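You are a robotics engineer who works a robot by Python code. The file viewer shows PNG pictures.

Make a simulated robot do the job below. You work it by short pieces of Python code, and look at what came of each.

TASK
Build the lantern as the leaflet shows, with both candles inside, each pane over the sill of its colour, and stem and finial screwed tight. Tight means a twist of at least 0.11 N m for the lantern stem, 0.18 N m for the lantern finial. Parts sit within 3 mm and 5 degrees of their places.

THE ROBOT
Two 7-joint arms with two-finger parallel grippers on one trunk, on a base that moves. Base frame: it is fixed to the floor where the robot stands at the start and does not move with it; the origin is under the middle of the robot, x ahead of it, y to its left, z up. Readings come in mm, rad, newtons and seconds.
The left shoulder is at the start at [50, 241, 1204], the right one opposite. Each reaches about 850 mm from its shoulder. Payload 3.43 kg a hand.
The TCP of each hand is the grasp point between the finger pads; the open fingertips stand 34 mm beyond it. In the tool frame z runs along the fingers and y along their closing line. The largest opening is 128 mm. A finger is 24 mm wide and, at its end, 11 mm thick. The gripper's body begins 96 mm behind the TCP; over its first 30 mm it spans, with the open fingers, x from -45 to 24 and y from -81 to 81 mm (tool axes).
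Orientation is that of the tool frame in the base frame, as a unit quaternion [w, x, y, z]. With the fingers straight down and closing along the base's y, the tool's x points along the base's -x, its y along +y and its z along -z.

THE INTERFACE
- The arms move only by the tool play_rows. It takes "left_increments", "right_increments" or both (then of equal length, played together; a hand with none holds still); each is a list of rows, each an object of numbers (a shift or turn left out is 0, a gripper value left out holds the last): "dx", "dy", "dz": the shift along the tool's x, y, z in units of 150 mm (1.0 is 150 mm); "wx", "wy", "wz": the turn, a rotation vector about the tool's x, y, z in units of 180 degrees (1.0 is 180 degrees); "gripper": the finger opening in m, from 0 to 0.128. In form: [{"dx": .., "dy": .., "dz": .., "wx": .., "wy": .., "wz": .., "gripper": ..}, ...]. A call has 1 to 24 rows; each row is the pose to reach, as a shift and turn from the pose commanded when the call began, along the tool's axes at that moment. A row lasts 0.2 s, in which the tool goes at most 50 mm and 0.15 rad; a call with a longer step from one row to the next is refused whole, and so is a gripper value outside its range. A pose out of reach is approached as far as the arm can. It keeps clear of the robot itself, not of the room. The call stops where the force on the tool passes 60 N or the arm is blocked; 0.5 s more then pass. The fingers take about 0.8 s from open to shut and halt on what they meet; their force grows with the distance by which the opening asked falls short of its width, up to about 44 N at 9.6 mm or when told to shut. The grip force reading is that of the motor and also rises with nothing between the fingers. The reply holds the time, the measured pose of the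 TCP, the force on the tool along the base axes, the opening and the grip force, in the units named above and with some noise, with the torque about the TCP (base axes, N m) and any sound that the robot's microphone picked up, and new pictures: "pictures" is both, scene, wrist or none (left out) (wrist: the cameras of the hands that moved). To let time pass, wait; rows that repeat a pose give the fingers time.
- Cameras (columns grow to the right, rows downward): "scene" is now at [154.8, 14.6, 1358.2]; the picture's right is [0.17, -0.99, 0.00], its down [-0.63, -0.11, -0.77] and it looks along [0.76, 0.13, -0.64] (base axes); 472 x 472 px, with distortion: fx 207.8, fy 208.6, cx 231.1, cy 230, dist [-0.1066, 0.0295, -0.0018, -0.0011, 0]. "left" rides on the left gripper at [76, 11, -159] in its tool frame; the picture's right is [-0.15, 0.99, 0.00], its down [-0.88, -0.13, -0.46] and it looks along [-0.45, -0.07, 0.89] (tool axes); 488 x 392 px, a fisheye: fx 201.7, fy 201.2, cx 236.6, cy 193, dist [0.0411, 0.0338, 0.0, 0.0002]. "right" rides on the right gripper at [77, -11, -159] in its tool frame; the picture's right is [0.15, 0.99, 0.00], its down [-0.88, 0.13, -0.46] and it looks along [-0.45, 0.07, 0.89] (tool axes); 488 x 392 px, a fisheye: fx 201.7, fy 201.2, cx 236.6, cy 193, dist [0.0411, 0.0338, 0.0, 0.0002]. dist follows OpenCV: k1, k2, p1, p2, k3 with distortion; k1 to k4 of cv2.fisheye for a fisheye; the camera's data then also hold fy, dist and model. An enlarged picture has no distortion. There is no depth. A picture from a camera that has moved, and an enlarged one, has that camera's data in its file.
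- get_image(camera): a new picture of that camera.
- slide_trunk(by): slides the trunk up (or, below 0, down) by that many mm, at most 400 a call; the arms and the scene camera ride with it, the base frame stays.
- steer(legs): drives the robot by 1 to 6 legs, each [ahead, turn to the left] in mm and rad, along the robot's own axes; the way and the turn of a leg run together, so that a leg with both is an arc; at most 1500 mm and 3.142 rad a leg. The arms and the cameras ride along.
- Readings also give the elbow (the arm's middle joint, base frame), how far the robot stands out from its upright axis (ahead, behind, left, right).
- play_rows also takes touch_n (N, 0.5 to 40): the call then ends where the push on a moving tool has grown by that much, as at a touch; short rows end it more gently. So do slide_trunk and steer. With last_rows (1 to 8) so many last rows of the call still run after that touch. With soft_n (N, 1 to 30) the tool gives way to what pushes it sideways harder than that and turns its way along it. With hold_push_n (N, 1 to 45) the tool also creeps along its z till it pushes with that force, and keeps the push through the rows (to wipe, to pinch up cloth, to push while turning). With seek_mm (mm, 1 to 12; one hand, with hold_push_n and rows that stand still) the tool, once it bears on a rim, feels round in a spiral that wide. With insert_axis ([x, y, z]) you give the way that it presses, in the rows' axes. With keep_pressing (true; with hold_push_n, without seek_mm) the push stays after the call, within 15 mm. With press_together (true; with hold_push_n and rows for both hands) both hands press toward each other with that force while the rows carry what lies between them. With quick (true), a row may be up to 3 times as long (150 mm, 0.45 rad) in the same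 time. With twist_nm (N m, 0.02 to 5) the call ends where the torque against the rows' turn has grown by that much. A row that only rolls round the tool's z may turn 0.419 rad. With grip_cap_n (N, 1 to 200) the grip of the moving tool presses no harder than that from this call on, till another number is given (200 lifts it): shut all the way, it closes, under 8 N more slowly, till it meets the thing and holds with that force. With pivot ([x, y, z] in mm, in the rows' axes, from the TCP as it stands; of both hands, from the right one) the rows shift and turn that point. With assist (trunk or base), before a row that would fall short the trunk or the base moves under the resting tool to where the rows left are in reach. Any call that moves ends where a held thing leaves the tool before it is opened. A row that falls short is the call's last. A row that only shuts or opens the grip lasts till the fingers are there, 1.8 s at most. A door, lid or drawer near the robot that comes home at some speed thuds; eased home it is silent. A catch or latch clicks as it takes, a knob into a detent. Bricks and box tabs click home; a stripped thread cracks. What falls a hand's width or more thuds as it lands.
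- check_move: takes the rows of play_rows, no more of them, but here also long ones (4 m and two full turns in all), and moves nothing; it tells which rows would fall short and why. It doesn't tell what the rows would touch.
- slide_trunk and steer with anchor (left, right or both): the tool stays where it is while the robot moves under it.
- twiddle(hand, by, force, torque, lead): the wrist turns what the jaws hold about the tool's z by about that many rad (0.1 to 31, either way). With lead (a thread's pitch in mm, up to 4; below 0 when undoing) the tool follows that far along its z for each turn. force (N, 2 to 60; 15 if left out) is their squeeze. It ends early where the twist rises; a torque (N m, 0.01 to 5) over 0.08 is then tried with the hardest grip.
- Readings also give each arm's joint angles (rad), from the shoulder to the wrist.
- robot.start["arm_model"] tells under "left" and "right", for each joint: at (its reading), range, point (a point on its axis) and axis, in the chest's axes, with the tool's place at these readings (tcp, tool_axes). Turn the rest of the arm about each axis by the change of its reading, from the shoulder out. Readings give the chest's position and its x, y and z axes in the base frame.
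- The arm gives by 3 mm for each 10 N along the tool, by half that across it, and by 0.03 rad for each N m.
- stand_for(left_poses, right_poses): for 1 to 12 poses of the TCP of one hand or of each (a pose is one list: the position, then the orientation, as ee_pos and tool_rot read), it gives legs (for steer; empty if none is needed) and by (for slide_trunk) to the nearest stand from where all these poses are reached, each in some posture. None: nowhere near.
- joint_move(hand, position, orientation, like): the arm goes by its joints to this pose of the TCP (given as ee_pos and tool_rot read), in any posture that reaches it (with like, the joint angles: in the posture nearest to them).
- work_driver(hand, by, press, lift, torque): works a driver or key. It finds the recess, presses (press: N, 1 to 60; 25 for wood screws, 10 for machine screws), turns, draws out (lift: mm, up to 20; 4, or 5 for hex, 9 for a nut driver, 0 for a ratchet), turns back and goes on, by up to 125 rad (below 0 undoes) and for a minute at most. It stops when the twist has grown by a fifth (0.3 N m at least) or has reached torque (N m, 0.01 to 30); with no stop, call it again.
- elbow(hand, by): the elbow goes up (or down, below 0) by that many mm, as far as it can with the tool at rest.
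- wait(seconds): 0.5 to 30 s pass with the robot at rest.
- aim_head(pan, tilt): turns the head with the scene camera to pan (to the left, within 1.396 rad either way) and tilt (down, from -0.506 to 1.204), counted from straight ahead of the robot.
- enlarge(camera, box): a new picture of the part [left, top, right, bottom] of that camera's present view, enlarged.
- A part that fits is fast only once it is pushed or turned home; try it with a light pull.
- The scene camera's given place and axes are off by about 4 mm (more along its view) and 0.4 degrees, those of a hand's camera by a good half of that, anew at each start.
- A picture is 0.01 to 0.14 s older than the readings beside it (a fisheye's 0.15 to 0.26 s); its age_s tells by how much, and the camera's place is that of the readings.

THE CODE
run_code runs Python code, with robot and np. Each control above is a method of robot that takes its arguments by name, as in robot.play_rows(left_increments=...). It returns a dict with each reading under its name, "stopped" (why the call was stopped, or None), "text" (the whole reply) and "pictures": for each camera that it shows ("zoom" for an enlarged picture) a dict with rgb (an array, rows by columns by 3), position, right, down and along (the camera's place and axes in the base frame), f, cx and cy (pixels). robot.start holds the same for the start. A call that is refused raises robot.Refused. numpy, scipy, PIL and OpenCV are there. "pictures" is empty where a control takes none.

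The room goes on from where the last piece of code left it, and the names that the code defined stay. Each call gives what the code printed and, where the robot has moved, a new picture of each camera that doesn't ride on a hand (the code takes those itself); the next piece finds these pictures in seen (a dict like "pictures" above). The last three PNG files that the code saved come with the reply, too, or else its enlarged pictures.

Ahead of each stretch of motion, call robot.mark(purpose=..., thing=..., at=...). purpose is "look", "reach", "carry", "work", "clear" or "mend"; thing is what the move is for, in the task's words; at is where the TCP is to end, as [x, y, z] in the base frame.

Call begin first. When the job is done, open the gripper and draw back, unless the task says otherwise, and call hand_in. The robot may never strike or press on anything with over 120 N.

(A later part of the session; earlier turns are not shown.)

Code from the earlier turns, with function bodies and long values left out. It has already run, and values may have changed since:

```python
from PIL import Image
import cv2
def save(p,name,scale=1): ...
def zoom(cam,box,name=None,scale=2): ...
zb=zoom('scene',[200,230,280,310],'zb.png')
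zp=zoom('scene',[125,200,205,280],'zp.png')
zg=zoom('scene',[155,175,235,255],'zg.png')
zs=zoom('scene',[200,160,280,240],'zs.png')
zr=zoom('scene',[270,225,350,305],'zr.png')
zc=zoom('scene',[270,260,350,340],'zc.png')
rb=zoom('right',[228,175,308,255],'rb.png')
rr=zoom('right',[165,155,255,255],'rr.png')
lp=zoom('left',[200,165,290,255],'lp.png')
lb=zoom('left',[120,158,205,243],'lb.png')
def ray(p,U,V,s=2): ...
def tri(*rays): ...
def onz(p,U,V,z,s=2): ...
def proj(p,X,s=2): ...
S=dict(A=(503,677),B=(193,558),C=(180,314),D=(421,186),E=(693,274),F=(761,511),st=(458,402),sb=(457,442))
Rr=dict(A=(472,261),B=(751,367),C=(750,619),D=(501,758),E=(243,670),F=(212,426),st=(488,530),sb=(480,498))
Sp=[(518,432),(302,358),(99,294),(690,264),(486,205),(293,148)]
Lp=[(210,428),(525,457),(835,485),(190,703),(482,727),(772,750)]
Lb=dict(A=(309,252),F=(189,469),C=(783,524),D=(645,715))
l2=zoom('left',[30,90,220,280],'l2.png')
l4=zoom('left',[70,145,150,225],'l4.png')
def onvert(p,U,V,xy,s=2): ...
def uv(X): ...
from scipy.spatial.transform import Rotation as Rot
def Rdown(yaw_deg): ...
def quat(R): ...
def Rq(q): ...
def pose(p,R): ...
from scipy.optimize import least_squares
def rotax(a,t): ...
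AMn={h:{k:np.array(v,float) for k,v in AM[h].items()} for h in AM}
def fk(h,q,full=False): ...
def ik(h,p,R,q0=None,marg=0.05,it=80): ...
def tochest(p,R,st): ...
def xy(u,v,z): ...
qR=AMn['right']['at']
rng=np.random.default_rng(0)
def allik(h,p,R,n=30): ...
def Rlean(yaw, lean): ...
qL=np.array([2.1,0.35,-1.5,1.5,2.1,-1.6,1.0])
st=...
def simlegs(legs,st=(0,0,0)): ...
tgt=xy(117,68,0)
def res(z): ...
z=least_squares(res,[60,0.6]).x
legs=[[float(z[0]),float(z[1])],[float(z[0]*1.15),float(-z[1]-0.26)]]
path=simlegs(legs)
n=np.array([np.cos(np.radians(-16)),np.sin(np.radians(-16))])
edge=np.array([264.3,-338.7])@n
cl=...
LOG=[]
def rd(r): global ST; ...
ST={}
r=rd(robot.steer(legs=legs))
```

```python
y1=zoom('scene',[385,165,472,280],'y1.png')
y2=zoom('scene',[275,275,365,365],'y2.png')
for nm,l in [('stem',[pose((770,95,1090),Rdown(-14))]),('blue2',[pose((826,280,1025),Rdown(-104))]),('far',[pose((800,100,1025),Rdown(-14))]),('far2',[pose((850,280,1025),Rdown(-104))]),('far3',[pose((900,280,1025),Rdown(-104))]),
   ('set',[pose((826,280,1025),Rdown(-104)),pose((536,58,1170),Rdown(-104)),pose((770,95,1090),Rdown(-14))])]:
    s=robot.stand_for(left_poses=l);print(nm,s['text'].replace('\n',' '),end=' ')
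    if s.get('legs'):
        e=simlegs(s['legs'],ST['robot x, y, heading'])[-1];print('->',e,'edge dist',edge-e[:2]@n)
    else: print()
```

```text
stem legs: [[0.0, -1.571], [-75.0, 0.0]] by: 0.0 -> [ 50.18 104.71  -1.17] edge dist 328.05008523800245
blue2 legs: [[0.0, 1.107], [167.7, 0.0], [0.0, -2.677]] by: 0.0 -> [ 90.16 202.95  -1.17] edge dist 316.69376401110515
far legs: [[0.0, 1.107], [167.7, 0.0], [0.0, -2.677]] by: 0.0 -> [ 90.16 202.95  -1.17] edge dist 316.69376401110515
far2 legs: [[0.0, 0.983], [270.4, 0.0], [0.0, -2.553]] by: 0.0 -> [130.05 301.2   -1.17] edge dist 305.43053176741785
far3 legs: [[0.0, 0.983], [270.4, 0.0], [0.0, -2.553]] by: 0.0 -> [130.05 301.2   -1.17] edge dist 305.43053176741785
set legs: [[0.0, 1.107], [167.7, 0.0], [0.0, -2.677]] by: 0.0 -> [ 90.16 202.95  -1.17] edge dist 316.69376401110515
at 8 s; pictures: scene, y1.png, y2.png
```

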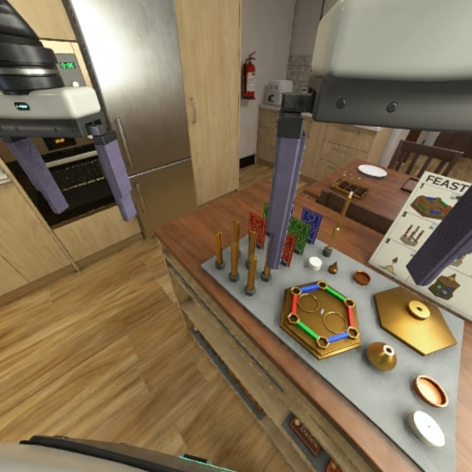

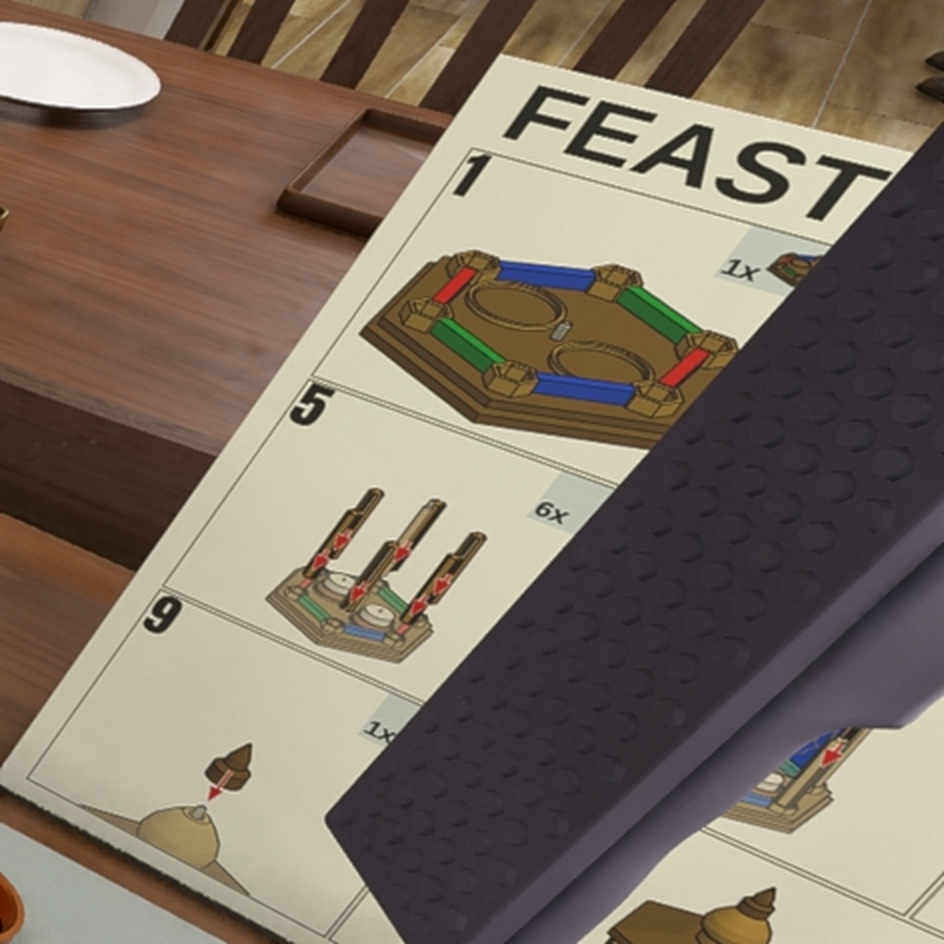

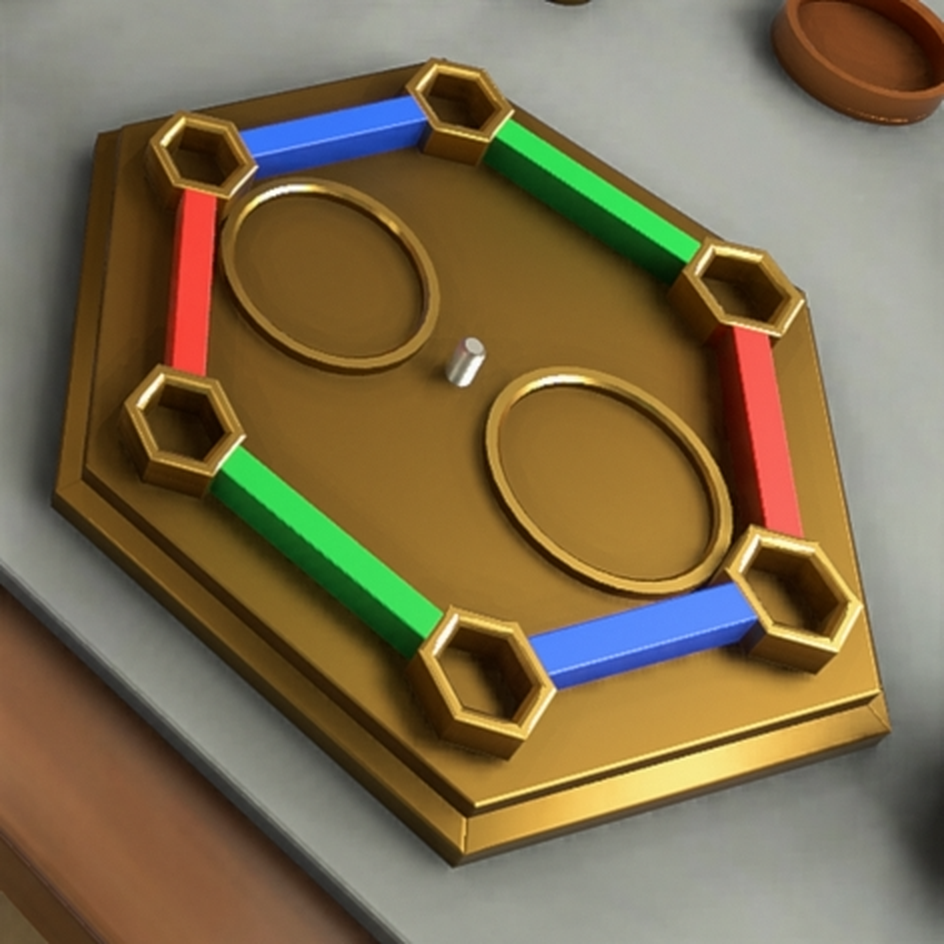

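```python
for hd in [-28,-34,-40]:
    st=(79.3,35.6,hd,1204);print('stand',hd)
    for h,nm,p,yaws,ln in [('left','stem up',(770,95,1120),[-14],0),('left','blue2',(826,280,1025),[-104],0),('left','blue2 up',(826,280,1060),[-104],0),('left','blue1',(801,180,1025),[-104],0),
        ('left','pane near',xy(438,190,1170),[-104],0),('left','pane far',xy(571,190,1170),[-104],0),('left','pane r',xy(472,133,1170),[-44],0),('left','pane r',xy(538,133,1170),[-164],0),('left','finial',(708,63,907),[-14],0),('left','post',(511,239,1020),[-14],0),('left','postF',xy(505,113,1060),[-14],0),('left','postA',xy(438,152,1060),[-74],0),
        ('left','cup1',xy(694,181,915),[-104],14),('left','ringL',xy(505,235,935),[-104],14),('left','roof',(650,-145,940),[-14],0),('left','roof hi',(536,58,1205),[-14],0),('left','dome',(504,-83,915),[-14],0),
        ('right','roof',(650,-145,940),[-14],0),('right','roof hi',(536,58,1205),[-14],0),('right','cand2',(419,-154,920),[30],14),('right','ringR',xy(500,147,935),[30],14),('right','dome',(504,-83,915),[-14],0)]:
        out=[]
        for y in yaws:
            q,e,er=ik(h,*tochest(p,Rlean(y,ln),st),q0=qL if h=='left' else None,marg=0.1);out.append(f'{y}: e{e:.0f}/{er:.2f} {np.round(q,2)}')
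        print('  ',h,nm,' | '.join(out))
# second set of views for calibration
y3=zoom('scene',[205,210,285,300]);y4=zoom('scene',[290,180,380,290],'y4.png');y5=zoom('scene',[360,280,472,392],'y5.png');y6=zoom('scene',[235,195,325,285],'y6.png')
```

```text
stand -28
   left stem up -14: e0/0.00 [ 1.93  0.66 -1.76  0.87  1.77 -1.78  0.45]
   left blue2 -104: e0/0.00 [ 1.71  0.87 -1.64  0.6   1.59 -1.66 -1.6 ]
   left blue2 up -104: e0/0.00 [ 1.77  0.84 -1.63  0.53  1.56 -1.73 -1.63]
   left blue1 -104: e0/0.00 [ 1.71  0.84 -1.64  0.88  1.62 -1.66 -1.29]
   left pane near -104: e0/0.00 [ 2.04  0.94 -1.38  2.08  2.11 -1.91 -0.07]
   left pane far -104: e0/0.00 [ 2.01  0.8  -1.54  1.6   1.9  -1.9  -0.47]
   left pane r -44: e0/0.00 [ 2.12  0.75 -1.56  1.9   2.08 -1.79  0.93]
   left pane r -164: e0/0.00 [ 1.96  0.69 -1.44  1.66  1.92 -1.9  -1.32]
   left finial -14: e0/0.00 [ 1.64  0.79 -1.89  1.34  1.68 -1.32  0.77]
   left post -14: e0/0.00 [ 1.99  1.66 -1.77  2.32  1.7  -1.76  0.92]
   left postF -14: e0/0.00 [ 2.    0.71 -1.79  1.93  1.9  -1.53  1.42]
   left postA -74: e0/0.00 [ 1.91  0.89 -1.6   2.22  1.88 -1.63  0.54]
   left cup1 -104: e0/0.00 [ 1.49  0.75 -1.63  1.21  1.75 -1.29 -0.91]
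   left ringL -104: e0/0.00 [ 1.55  1.31 -1.69  2.12  1.62 -1.25 -0.54]
   left roof -14: e0/0.00 [ 1.66  0.23 -1.87  0.99  1.8  -1.39  0.98]
   left roof hi -14: e0/0.00 [ 2.22  0.85 -1.63  1.77  2.09 -1.89  1.24]
   left dome -14: e0/0.00 [ 1.75  0.46 -1.96  1.8   1.67 -1.23  1.53]
   right roof -14: e31/0.08 [ 1.47 -0.3  -1.41  0.5  -1.79  1.51 -2.55]
   right roof hi -14: e68/0.31 [ 2.24 -0.3  -1.67  0.82 -0.89  1.55 -2.02]
   right cand2 30: e0/0.00 [ 1.41  0.44 -1.58  2.   -1.87  1.35 -2.58]
   right ringR 30: e0/0.00 [ 1.52 -0.21 -1.65  1.35 -1.74  1.29 -2.56]
   right dome -14: e0/0.00 [ 1.52 -0.09 -1.68  1.3  -1.59  1.45 -2.  ]
stand -34
   left stem up -14: e0/0.00 [ 1.97  0.87 -1.76  1.05  1.73 -1.8   0.52]
   left blue2 -104: e0/0.00 [ 1.74  1.11 -1.64  0.8   1.57 -1.68 -1.53]
   left blue2 up -104: e0/0.00 [ 1.8   1.08 -1.62  0.75  1.53 -1.76 -1.55]
   left blue1 -104: e0/0.00 [ 1.73  1.05 -1.64  1.04  1.61 -1.67 -1.23]
   left pane near -104: e0/0.00 [ 2.16  1.08 -1.47  2.16  2.17 -1.91 -0.03]
   left pane far -104: e0/0.00 [ 2.1   0.96 -1.62  1.7   1.93 -1.91 -0.43]
   left pane r -44: e0/0.00 [ 2.15  0.88 -1.56  1.99  2.1  -1.83  1.  ]
   left pane r -164: e0/0.00 [ 2.01  0.84 -1.49  1.77  1.96 -1.91 -1.27]
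   left finial -14: e0/0.00 [ 1.67  0.98 -1.91  1.47  1.65 -1.32  0.82]
   left post -14: e0/0.00 [ 2.03  1.86 -1.74  2.39  1.69 -1.85  0.9 ]
   left postF -14: e0/0.00 [ 2.03  0.87 -1.8   2.03  1.89 -1.55  1.47]
   left postA -74: e0/0.00 [ 1.93  1.04 -1.6   2.31  1.9  -1.65  0.59]
   left cup1 -104: e0/0.00 [ 1.5   0.95 -1.65  1.35  1.75 -1.26 -0.86]
   left ringL -104: e0/0.00 [ 1.57  1.5  -1.72  2.2   1.61 -1.24 -0.54]
   left roof -14: e0/0.00 [ 1.69  0.42 -1.88  1.18  1.77 -1.37  1.07]
   left roof hi -14: e0/0.00 [ 2.34  0.99 -1.73  1.86  2.13 -1.91  1.28]
   left dome -14: e0/0.00 [ 1.77  0.61 -1.98  1.91  1.63 -1.24  1.6 ]
   right roof -14: e58/0.17 [ 1.45 -0.3  -1.36  0.63 -1.86  1.48 -2.5 ]
   right roof hi -14: e95/0.42 [ 2.29 -0.3  -1.66  0.85 -0.87  1.46 -2.02]
   right cand2 30: e0/0.00 [ 1.42  0.32 -1.59  1.9  -1.84  1.34 -2.66]
   right ringR 30: e19/0.06 [ 1.55 -0.3  -1.69  1.26 -1.67  1.25 -2.61]
   right dome -14: e0/0.00 [ 1.52 -0.23 -1.69  1.16 -1.57  1.45 -2.1 ]
stand -40
   left stem up -14: e0/0.00 [ 2.02  1.07 -1.76  1.18  1.7  -1.84  0.57]
   left blue2 -104: e0/0.00 [ 1.77  1.31 -1.64  0.93  1.54 -1.7  -1.51]
   left blue2 up -104: e0/0.00 [ 1.89  1.28 -1.69  0.89  1.52 -1.78 -1.52]
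   left blue1 -104: e0/0.00 [ 1.76  1.25 -1.64  1.17  1.58 -1.69 -1.2 ]
   left pane near -104: e0/0.00 [ 2.4   1.22 -1.68  2.23  2.23 -1.91 -0.01]
   left pane far -104: e0/0.00 [ 2.27  1.11 -1.79  1.79  1.97 -1.9  -0.4 ]
   left pane r -44: e0/0.00 [ 2.18  1.02 -1.56  2.07  2.13 -1.87  1.07]
   left pane r -164: e0/0.00 [ 2.11  0.99 -1.57  1.86  2.   -1.91 -1.22]
   left finial -14: e0/0.00 [ 1.7   1.17 -1.93  1.58  1.62 -1.33  0.85]
   left post -14: e3/0.01 [ 1.96  2.05 -1.61  2.41  1.69 -1.91  0.84]
   left postF -14: e0/0.00 [ 2.06  1.03 -1.81  2.13  1.88 -1.6   1.53]
   left postA -74: e0/0.00 [ 1.96  1.19 -1.59  2.4   1.92 -1.69  0.64]
   left cup1 -104: e0/0.00 [ 1.52  1.13 -1.68  1.47  1.75 -1.24 -0.83]
   left ringL -104: e0/0.00 [ 1.6   1.69 -1.75  2.27  1.6  -1.25 -0.56]
   left roof -14: e0/0.00 [ 1.71  0.6  -1.9   1.33  1.75 -1.36  1.15]
   left roof hi -14: e0/0.00 [ 2.58  1.11 -1.96  1.94  2.17 -1.91  1.31]
   left dome -14: e0/0.00 [ 1.78  0.76 -2.01  2.01  1.59 -1.25  1.67]
   right roof -14: e101/0.26 [ 1.56 -0.3  -1.68  0.65 -1.53  1.34 -2.43]
   right roof hi -14: e120/0.51 [ 2.34 -0.3  -1.64  0.9  -0.85  1.36 -2.04]
   right cand2 30: e0/0.00 [ 1.43  0.19 -1.6   1.8  -1.82  1.32 -2.74]
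   right ringR 30: e71/0.21 [ 1.51 -0.3  -1.67  1.24 -1.71  1.28 -2.59]
   right dome -14: e26/0.08 [ 1.52 -0.3  -1.7   1.08 -1.56  1.44 -2.13]
at 8 s; pictures: y4.png, y5.png, y6.png
```

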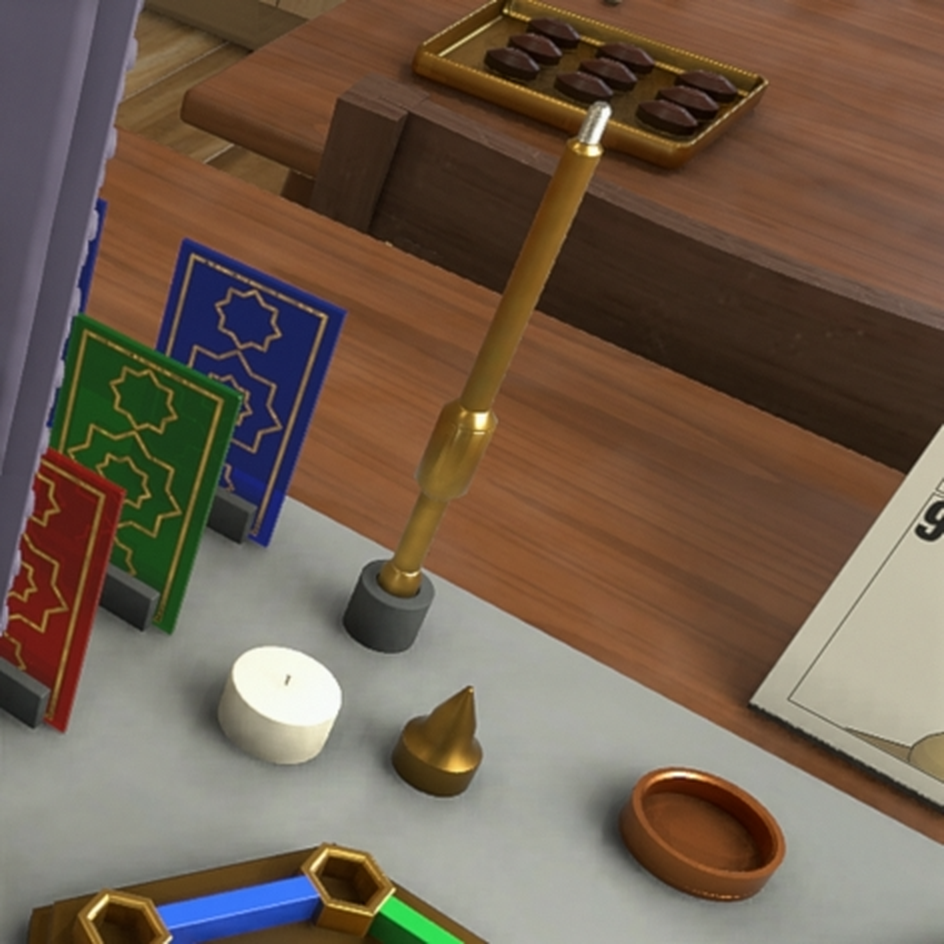

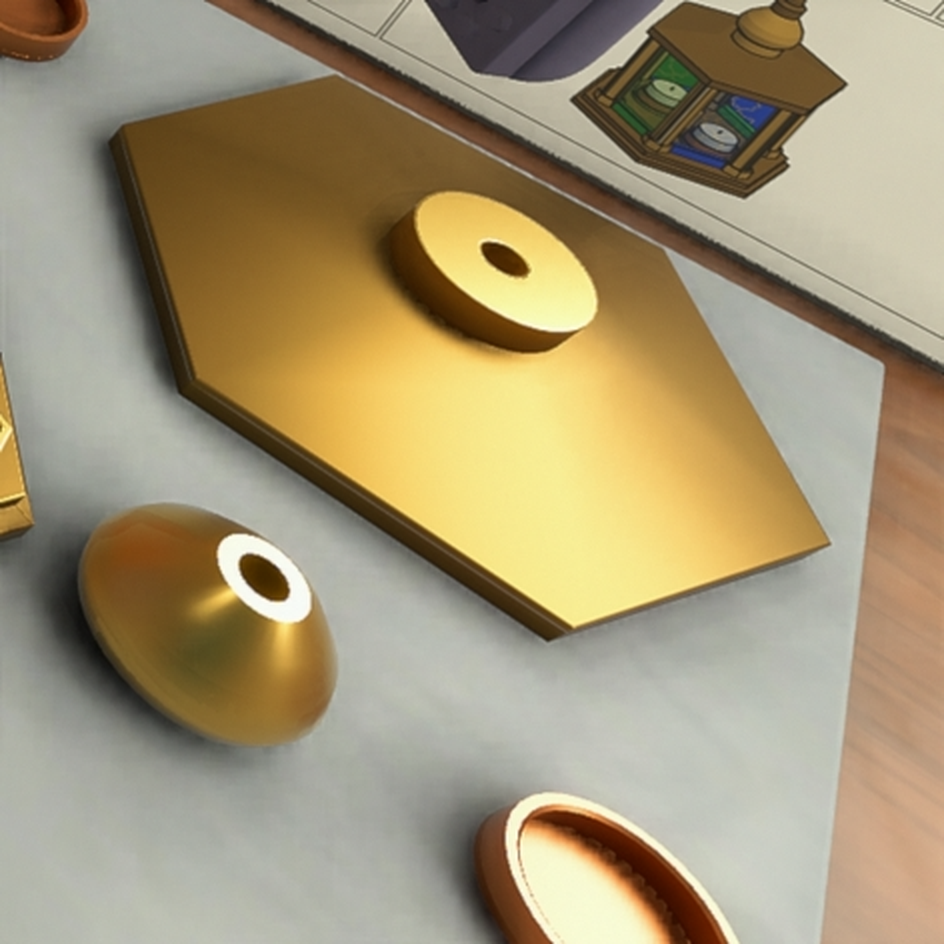

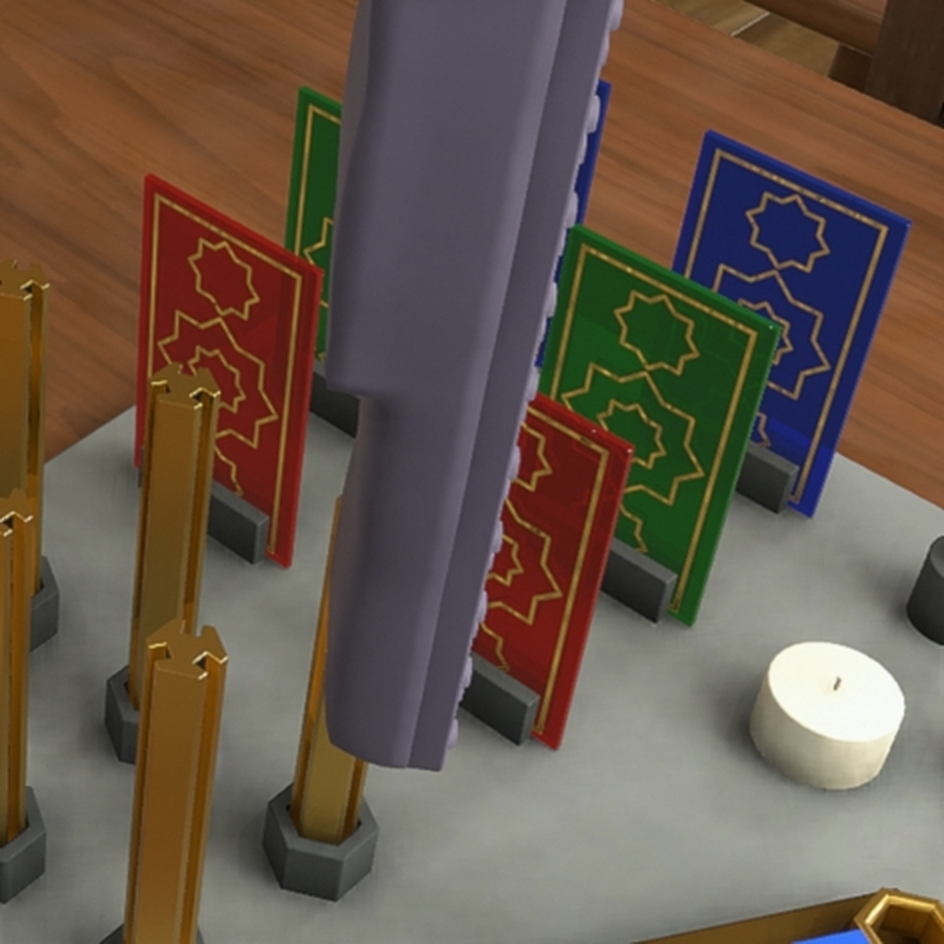

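```python
def fproj(p,X):
    X=np.atleast_2d(np.array(X,float))-np.array(p['position'])
    C=np.stack([X@np.array(p['right']),X@np.array(p['down']),X@np.array(p['along'])],1)
    K=np.array([[p['f'],0,p['cx']],[0,p.get('fy',p['f']),p['cy']],[0,0,1.]])
    if p.get('model')=='fisheye':
        rr_=np.hypot(C[:,0],C[:,1]);t=np.arctan2(rr_,C[:,2]);k=p['dist'];td=t*(1+k[0]*t**2+k[1]*t**4+k[2]*t**6+k[3]*t**8)
        return np.stack([K[0,0]*td*C[:,0]/np.maximum(rr_,1e-9)+K[0,2],K[1,1]*td*C[:,1]/np.maximum(rr_,1e-9)+K[1,2]],1)
    return cv2.projectPoints(C,np.zeros(3),np.zeros(3),K,np.array(p['dist'],float))[0][:,0]
def full(cam): 
    p=robot.get_image(camera=cam)['pictures'][cam]; return p
def zat(cam,X,size=80,name=None,scale=2,P=None):
    P=P or full(cam);H,W=P['rgb'].shape[:2]
    c=fproj(P,X).mean(0);l=int(np.clip(c[0]-size/2,0,W-size));t=int(np.clip(c[1]-size/2,0,H-size))
    p=zoom(cam,[l,t,l+size,t+size],name,scale);p['cam']=cam;p['ST']=dict(ST);return p
ST1=dict(ST)
y7=zat('right',(536,58,900),100,'y7.png')
Rr1=Rq(ST['right_tool_rot']);print('cam in tool',Rr1.T@(y7['position']-np.array(ST['right_ee_pos'])),Rr1.T@y7['along']*100)
r=rd(robot.steer(legs=[[0,-0.399-0.49]]));print(r['text'])
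```

```text
cam in tool [  73.87  -11.66 -159.09] [-45.2    6.59  88.96]
t: 10.3
left_ee_pos: [562.2, 105.9, 1201.3]
left_tool_rot: [0.0, 0.247, 0.969, 0.0]
left_wrist_force: [-0.3, 0.4, -0.2]
left_ft_torque: [-0.02, 0.01, 0.0]
left_grip_width: 128.1
left_gripper_force: 0.1
left_joint angles: [-0.323, 2.334, 0.688, 1.787, 2.32, -1.614, 0.625]
left_elbow: [418.5, 368.1, 1410.2]
right_ee_pos: [307.9, -166.2, 1240.4]
right_tool_rot: [0.001, 0.248, 0.969, 0.001]
right_wrist_force: [-0.5, -0.3, 0.2]
right_ft_torque: [-0.02, 0.02, 0.01]
right_grip_width: 127.9
right_gripper_force: 0.2
right_joint angles: [2.105, 0.401, -1.218, 1.817, -0.913, 1.932, -1.51]
right_elbow: [175.3, -412.3, 1354.6]
trunk travel left (down, up): [-375.0, 26.0]
robot x, y, heading: [82.4, 35.2, -0.503]
stands out: [434.0, 280.0, 532.0, 408.0]
chest position: [80.3, 36.0, 1203.7]
chest axes: [[0.8771, -0.4803, 0.0], [0.4803, 0.8771, -0.0002], [0.0001, 0.0002, 1.0]]
head pan, tilt: [0.171, 0.696]
stops so far: 1
at 10 s; pictures: scene, y7.png
```

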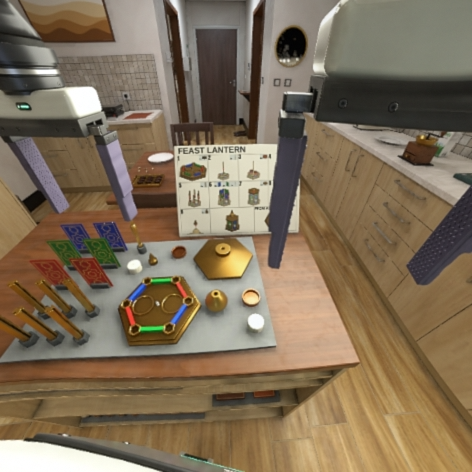

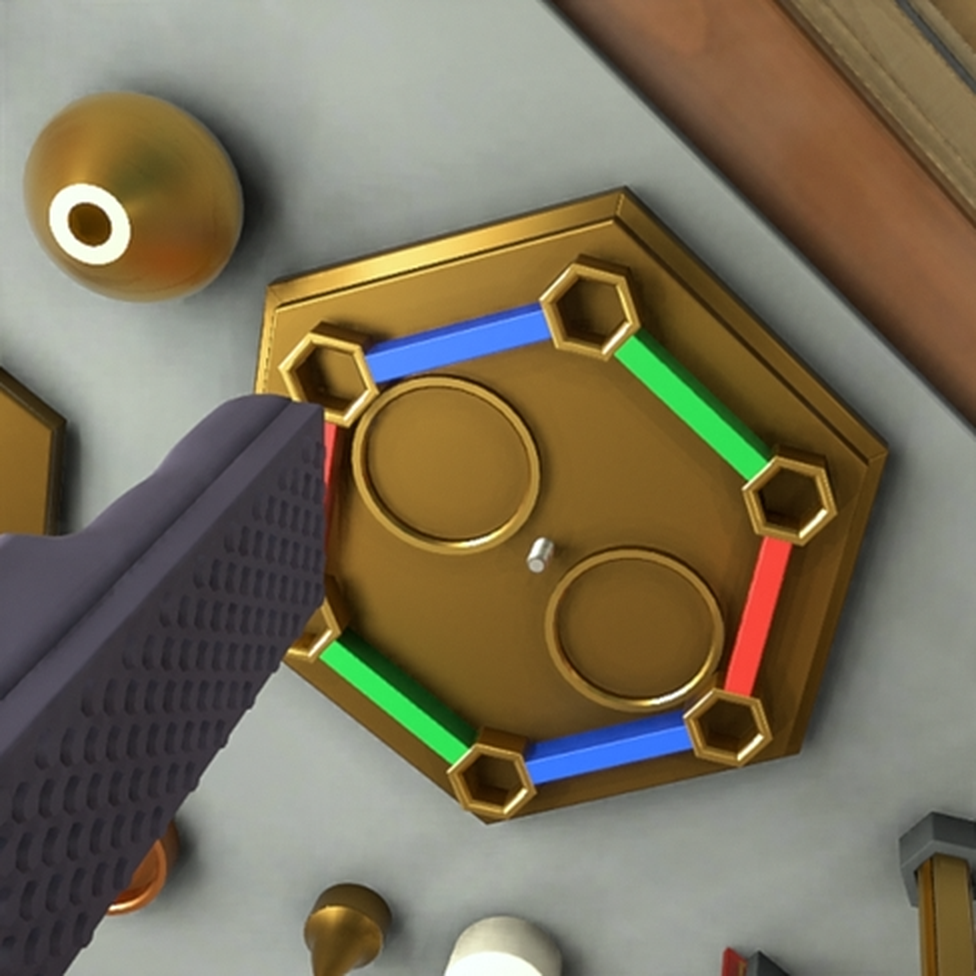

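```python
ST2=dict(ST)
x1=zat('scene',(536,58,900),90,'x1.png')
x2=zat('left',(536,58,900),100,'x2.png')
x3=zat('right',(536,58,900),80,'x3.png')
Rl=Rq(ST['left_tool_rot']);print('cam in tool',Rl.T@(x2['position']-np.array(ST['left_ee_pos'])),Rl.T@x2['along']*100)
Rr1=Rq(ST['right_tool_rot']);print('cam in tool',Rr1.T@(x3['position']-np.array(ST['right_ee_pos'])),Rr1.T@x3['along']*100)
```

```text
cam in tool [  77.75   10.57 -158.9 ] [-45.06  -6.8   89.01]
cam in tool [  74.41  -10.51 -160.23] [-45.11   6.71  88.99]
at 10 s; pictures: x1.png, x2.png, x3.png
```

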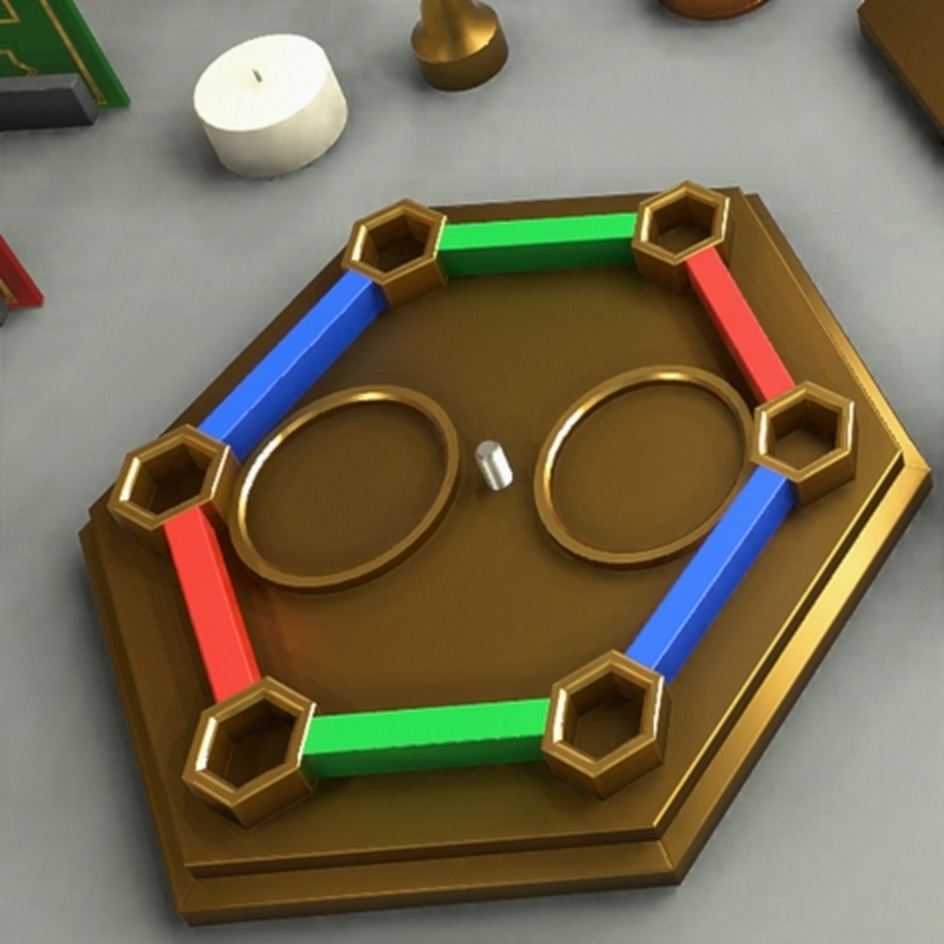

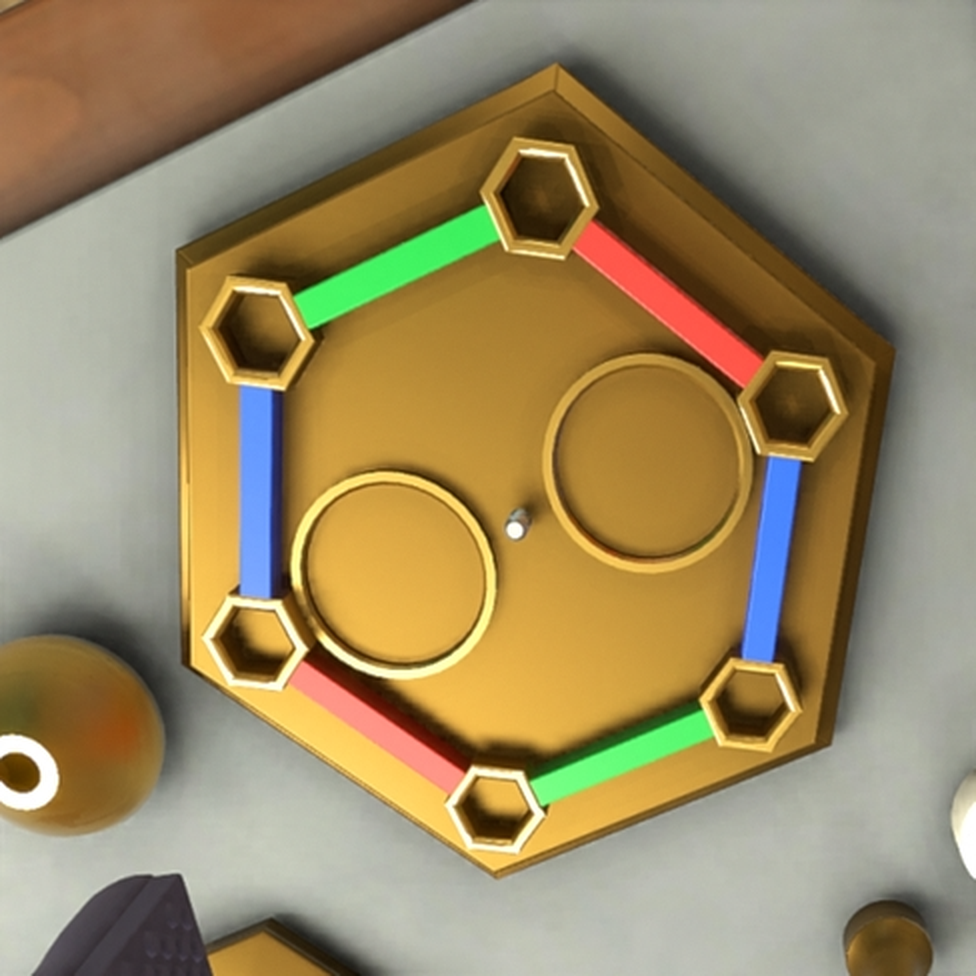

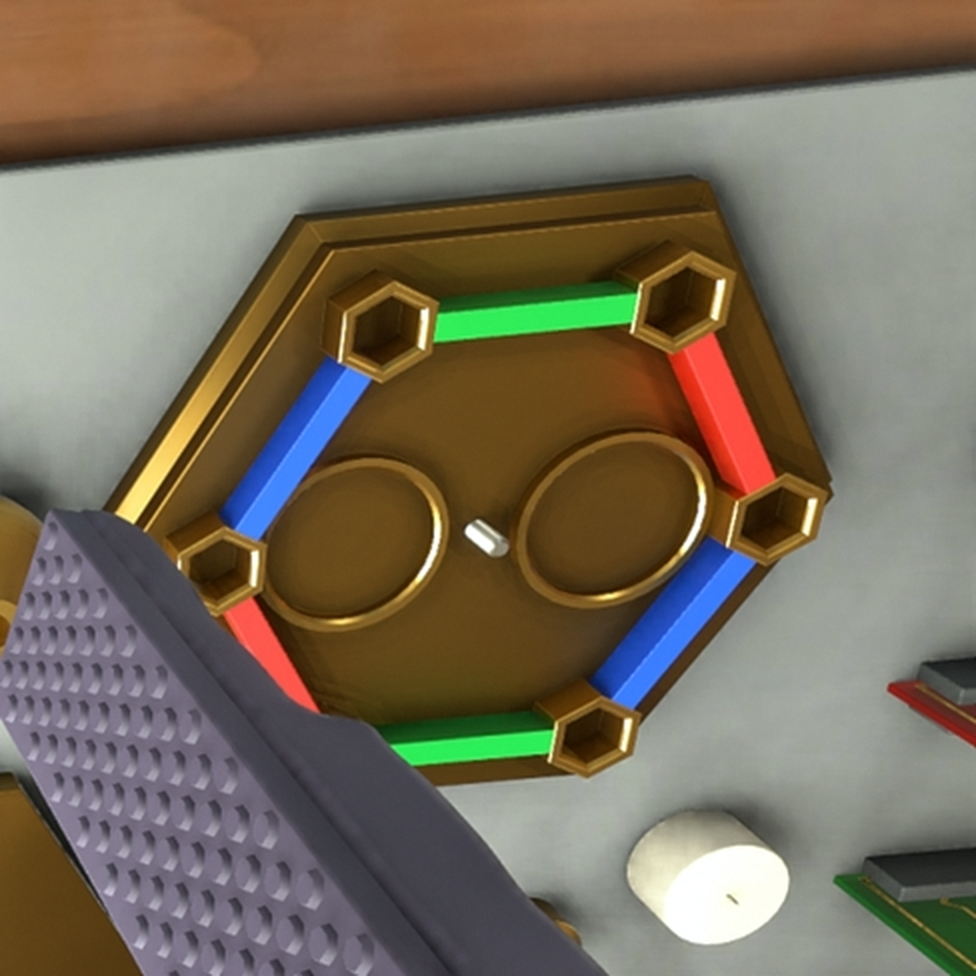

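```python
for p in (zb,zp,zg,zs,zr,zc,y1,y2,y3,y4,y5,y6): p['cam']='scene'
for p in (rb,rr): p['cam']='right'
for p in (lp,lb,l2,l4): p['cam']='left'
OBS=[]
def ob(p,**kw):
    for k,v in kw.items(): OBS.append((p,k,v))
ob(zb,**{k:v for k,v in S.items() if k!='sb'});ob(rb,**{k:v for k,v in Rr.items() if k!='sb'});ob(lb,**Lb)
ob(x1,A=(605,715),B=(250,742),C=(171,479),D=(396,244),E=(682,221),F=(804,430),st=(488,448),w1=(259,82))
ob(x2,A=(256,332),B=(539,198),C=(793,406),D=(751,704),E=(495,809),F=(255,641),st=(516,529),dome=(17,772))
ob(x3,A=(387,331),B=(685,300),C=(776,519),D=(595,738),F=(222,572),st=(499,546),w1=(727,895))
ob(y2,A=(485,672),B=(183,419),C=(201,154),D=(458,99),E=(743,290),F=(793,587),st=(473,346))
ob(y7,A=(589,311),B=(790,499),C=(726,728),D=(491,780),F=(329,380),st=(537,564),dome=(89,224))
ob(zs,w1=(334,833),stem=(457,68),fin=(522,775));ob(lb,w1=(856,904));ob(y4,w1=(287,685),stem=(601,107),fin=(470,688));ob(y6,w1=(836,689))
ob(zc,dome=(238,194),w2=(579,637),cup2=(599,390),rc1=(540,158));ob(l4,dome=(546,648),w2=(237,387),cup2=(324,587),rc1=(447,768),rc2=(367,946));ob(rr,dome=(627,501),w2=(422,171),cup2=(354,363),roof=(388,843),rc1=(346,554),rc2=(146,695))
ob(y5,dome=(264,578),roof=(505,258),rc1=(573,627),rc2=(830,544));ob(zr,roof=(446,210),rc2=(763,395))
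for i,(a,b) in enumerate(zip(Sp,Lp)): ob(zp,**{f'p{i}':a});ob(lp,**{f'p{i}':b})
ob(zp,mc=(19,733));ob(lp,mc=(944,66))
CAL={c:np.zeros(6) for c in('scene','left','right')}
def camM(p):
    M=np.stack([p['right'],p['down'],p['along']],1).astype(float);U_,_,Vt=np.linalg.svd(M);return U_@Vt
def cor(p,cal=None,extra=None):
    c=CAL[p['cam']] if cal is None else cal
    if extra is not None: c=c+extra
    M=camM(p);q=dict(p);q['position']=np.array(p['position'])+M@c[:3];M=M@Rot.from_rotvec(c[3:]/1000).as_matrix()
    q['right'],q['down'],q['along']=M.T;return q
SANG=dict(C=90,B=150,A=210,F=270,E=330,D=30)
def gkey(p): return (p['cam'],tuple(np.round(p['position'],1)))
def BA(OBS,sig_pos=0.4,sig_rot=0.6,verbose=True,extra_res=None):
    names=sorted({k for _,k,_ in OBS if k not in SANG and k!='st'});groups=sorted({gkey(p) for p,_,_ in OBS})
    P0=[]
    for k in names:
        rs=[ray(cor(p),*uvv) for p,kk,uvv in OBS if kk==k];P0+=list(tri(*rs)[0])
    x0=np.r_[CAL['scene'],CAL['left'],CAL['right'],[536,58,907,76.6,-14.4,907],P0,np.zeros(6*len(groups))]
    def unpack(x):
        cal=dict(scene=x[0:6],left=x[6:12],right=x[12:18]);b=x[18:24]
        pts={k:x[24+3*i:27+3*i] for i,k in enumerate(names)}
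        for k,a in SANG.items(): pts[k]=np.array([b[0]+b[3]*np.cos(np.radians(a+b[4])),b[1]+b[3]*np.sin(np.radians(a+b[4])),b[2]])
        pts['st']=np.array([b[0],b[1],b[5]])
        ex={g:x[24+3*len(names)+6*i:30+3*len(names)+6*i] for i,g in enumerate(groups)}
        return cal,b,pts,ex
    def f(x):
        cal,b,pts,ex=unpack(x);r=[];cache={}
        for p,k,uvv in OBS:
            if id(p) not in cache: cache[id(p)]=cor(p,cal[p['cam']],ex[gkey(p)])
            r+=list((proj(cache[id(p)],pts[k])[0]-uvv)/1.3)
        r+=list(cal['scene']/[3,3,5,5,5,5])+list(cal['left']/[2,2,3,3,3,3])+list(cal['right']/[2,2,3,3,3,3])
        for g in groups: r+=list(ex[g]/np.array([sig_pos]*3+[sig_rot]*3))
        if extra_res: r+=list(extra_res(cal,b,pts))
        return np.array(r)
    s=least_squares(f,x0,loss='soft_l1',f_scale=2.);cal,b,pts,ex=unpack(s.x)
    cov=np.linalg.pinv(s.jac.T@s.jac);sd=np.sqrt(np.diag(cov))
    if verbose:
        e=s.fun[:2*len(OBS)].reshape(-1,2)*1.3;print('rms px',np.sqrt((e**2).mean()),'worst',[(OBS[i][1],OBS[i][0]['cam'],e[i].round(1)) for i in np.argsort(-np.abs(e).max(1))[:4]])
        for c in cal: print(c,cal[c])
        print('base',b,'sd',sd[18:24])
        for k in names: print(k,pts[k],uv(pts[k]))
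        for g in groups: print(g[0],ex[g])
    return cal,b,pts,ex
cal,b,pts,ex=BA(OBS)
```

```text
rms px 0.9328981612923916 worst [('D', 'scene', array([0.1, 3.7])), ('E', 'scene', array([ 0. , -3.4])), ('F', 'right', array([-2.9, -2.1])), ('w1', 'left', array([-0.5, -2.5]))]
scene [-4.06 -2.04 -0.57  2.6  -3.27  2.46]
left [-0.11  0.76 -2.12  0.92  0.61  0.22]
right [-1.27 -5.26  0.96  2.69 -0.41  0.16]
base [531.7   63.42 918.73  75.1  -14.44 920.91] sd [1.71 0.94 2.61 0.28 0.11 2.62]
cup2 [ 483.18 -161.56  903.53] [508.18 -36.33 903.53]
dome [499.64 -75.3  935.75] [502.67  51.32 935.75]
fin [692.08  68.6  931.89] [653.28 238.56 931.89]
mc [508.1  410.1  886.05] [390.15 523.58 886.05]
p0 [ 505.65  240.65 1020.07] [ 429.92  358.84 1020.07]
p1 [ 520.81  298.94 1020.27] [ 430.11  419.07 1020.27]
p2 [ 535.68  357.37 1019.92] [ 429.98  479.36 1019.92]
p3 [ 568.96  224.54 1020.17] [ 495.25  358.98 1020.17]
p4 [ 584.04  282.61 1019.68] [ 495.41  418.98 1019.68]
p5 [ 598.77  341.11 1019.74] [ 495.13  479.3  1019.74]
rc1 [ 553.82 -160.71  899.89] [576.39 -17.93 899.89]
rc2 [ 618.46 -223.96  900.37] [654.73 -63.12 900.37]
roof [ 641.28 -136.91  933.15] [655.18  26.87 933.15]
stem [ 752.94   99.78 1112.56] [ 704.47  283.9  1112.56]
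w1 [682.61 121.36 910.89] [630.98 287.31 910.89]
w2 [ 416.23 -144.34  911.34] [439.04 -36.29 911.34]
left [-0.18  0.18  0.08 -0.13 -0.21  0.04]
left [ 0.18 -0.15 -0.12  0.17  0.23 -0.03]
right [ 0.02 -0.43 -0.08  0.51  0.09 -0.12]
right [-0.74  0.18  0.21 -0.32 -0.81  0.24]
right [ 0.59  0.08 -0.11 -0.06  0.65 -0.12]
scene [ 0.01 -0.04  0.14 -0.04  0.08 -0.47]
scene [ 0.54 -0.03 -0.01  0.19  0.25 -0.09]
scene [-0.67  0.04 -0.13 -0.12 -0.38  0.64]
at 10 s; pictures: none, as the robot has not moved
```

```python
CAL.update({k:v.copy() for k,v in cal.items()})
from PIL import ImageDraw
def overlay(p,name,polys=(),points=(),scale=2,corr=True,col=(255,0,255)):
    im=Image.fromarray(np.asarray(p['rgb']).astype(np.uint8));im=im.resize((im.width*scale,im.height*scale),Image.LANCZOS);d=ImageDraw.Draw(im)
    q=cor(p) if corr else p
    for P in polys: d.line([tuple(a) for a in proj(q,P,scale)],fill=col,width=1)
    for X in points:
        u,v=proj(q,X,scale)[0];d.line([u-5,v,u+5,v],fill=(0,255,255));d.line([u,v-5,u,v+5],fill=(0,255,255))
    im.save(name)
def T(h): return np.array(ST[h+'_ee_pos'],float),Rq(ST[h+'_tool_rot'])
pl,Rl=T('left')
FT={}
for s_,nm in((1,'a'),(-1,'b')):
    c=pl+Rl@np.array([0,s_*64,25]);p=zat('left',c,80);FT[nm]=p
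    poly=[pl+Rl@np.array(a) for a in [(12,s_*64,-20),(12,s_*64,34),(-12,s_*64,34),(-12,s_*64,-20)]]
    overlay(p,f'f{nm}.png',[poly])
```

```text
at 10 s; pictures: fa.png, fb.png
```

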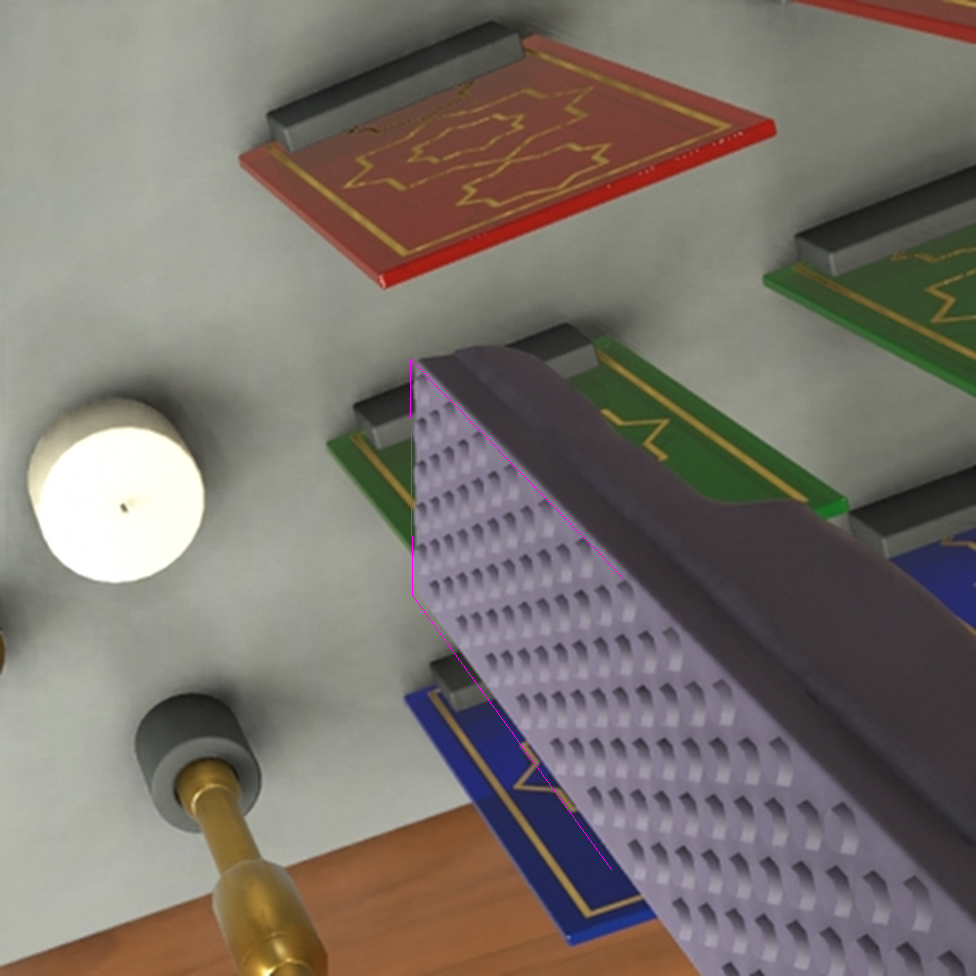

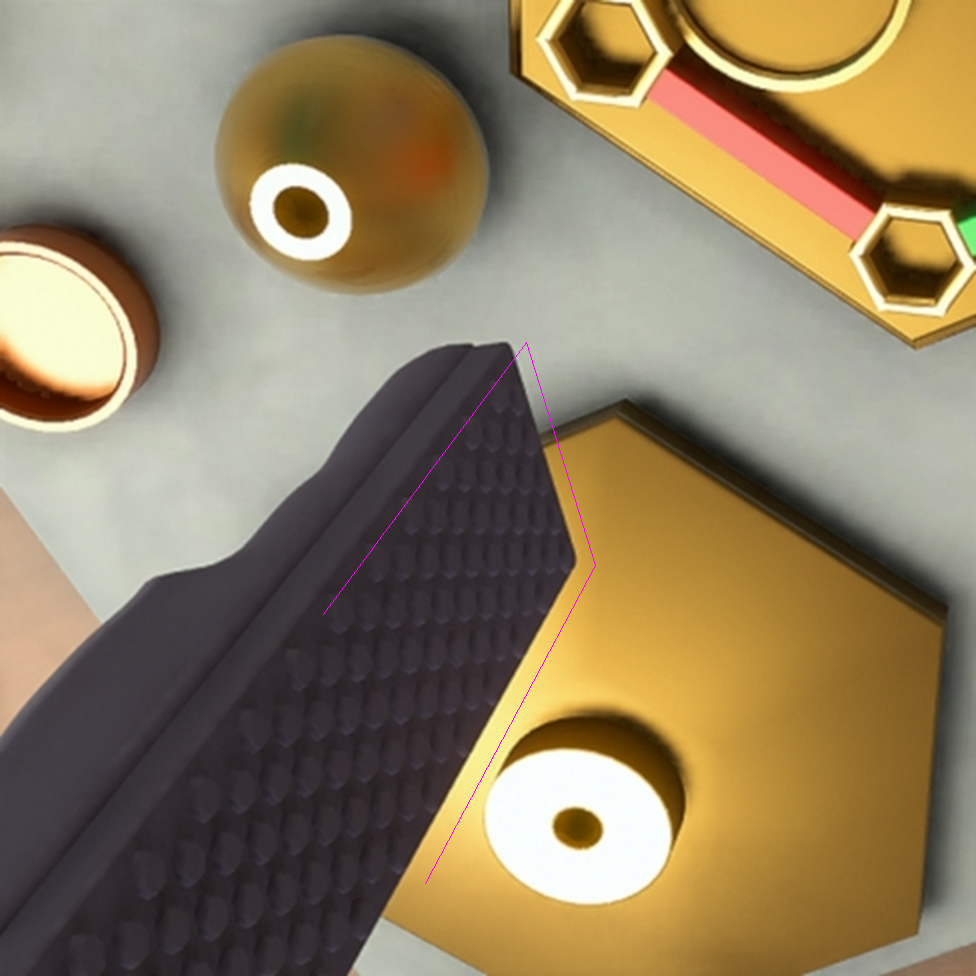

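```python
pr,Rr_=T('right')
for s_,nm in((1,'c'),(-1,'d')):
    c=pr+Rr_@np.array([0,s_*64,25]);p=zat('right',c,80);FT[nm]=p
    poly=[pr+Rr_@np.array(a) for a in [(12,s_*64,-20),(12,s_*64,34),(-12,s_*64,34),(-12,s_*64,-20)]]
    overlay(p,f'f{nm}.png',[poly])
x4=zat('scene',(740,90,975),100,'x4.png')
```

```text
at 10 s; pictures: fc.png, fd.png, x4.png
```

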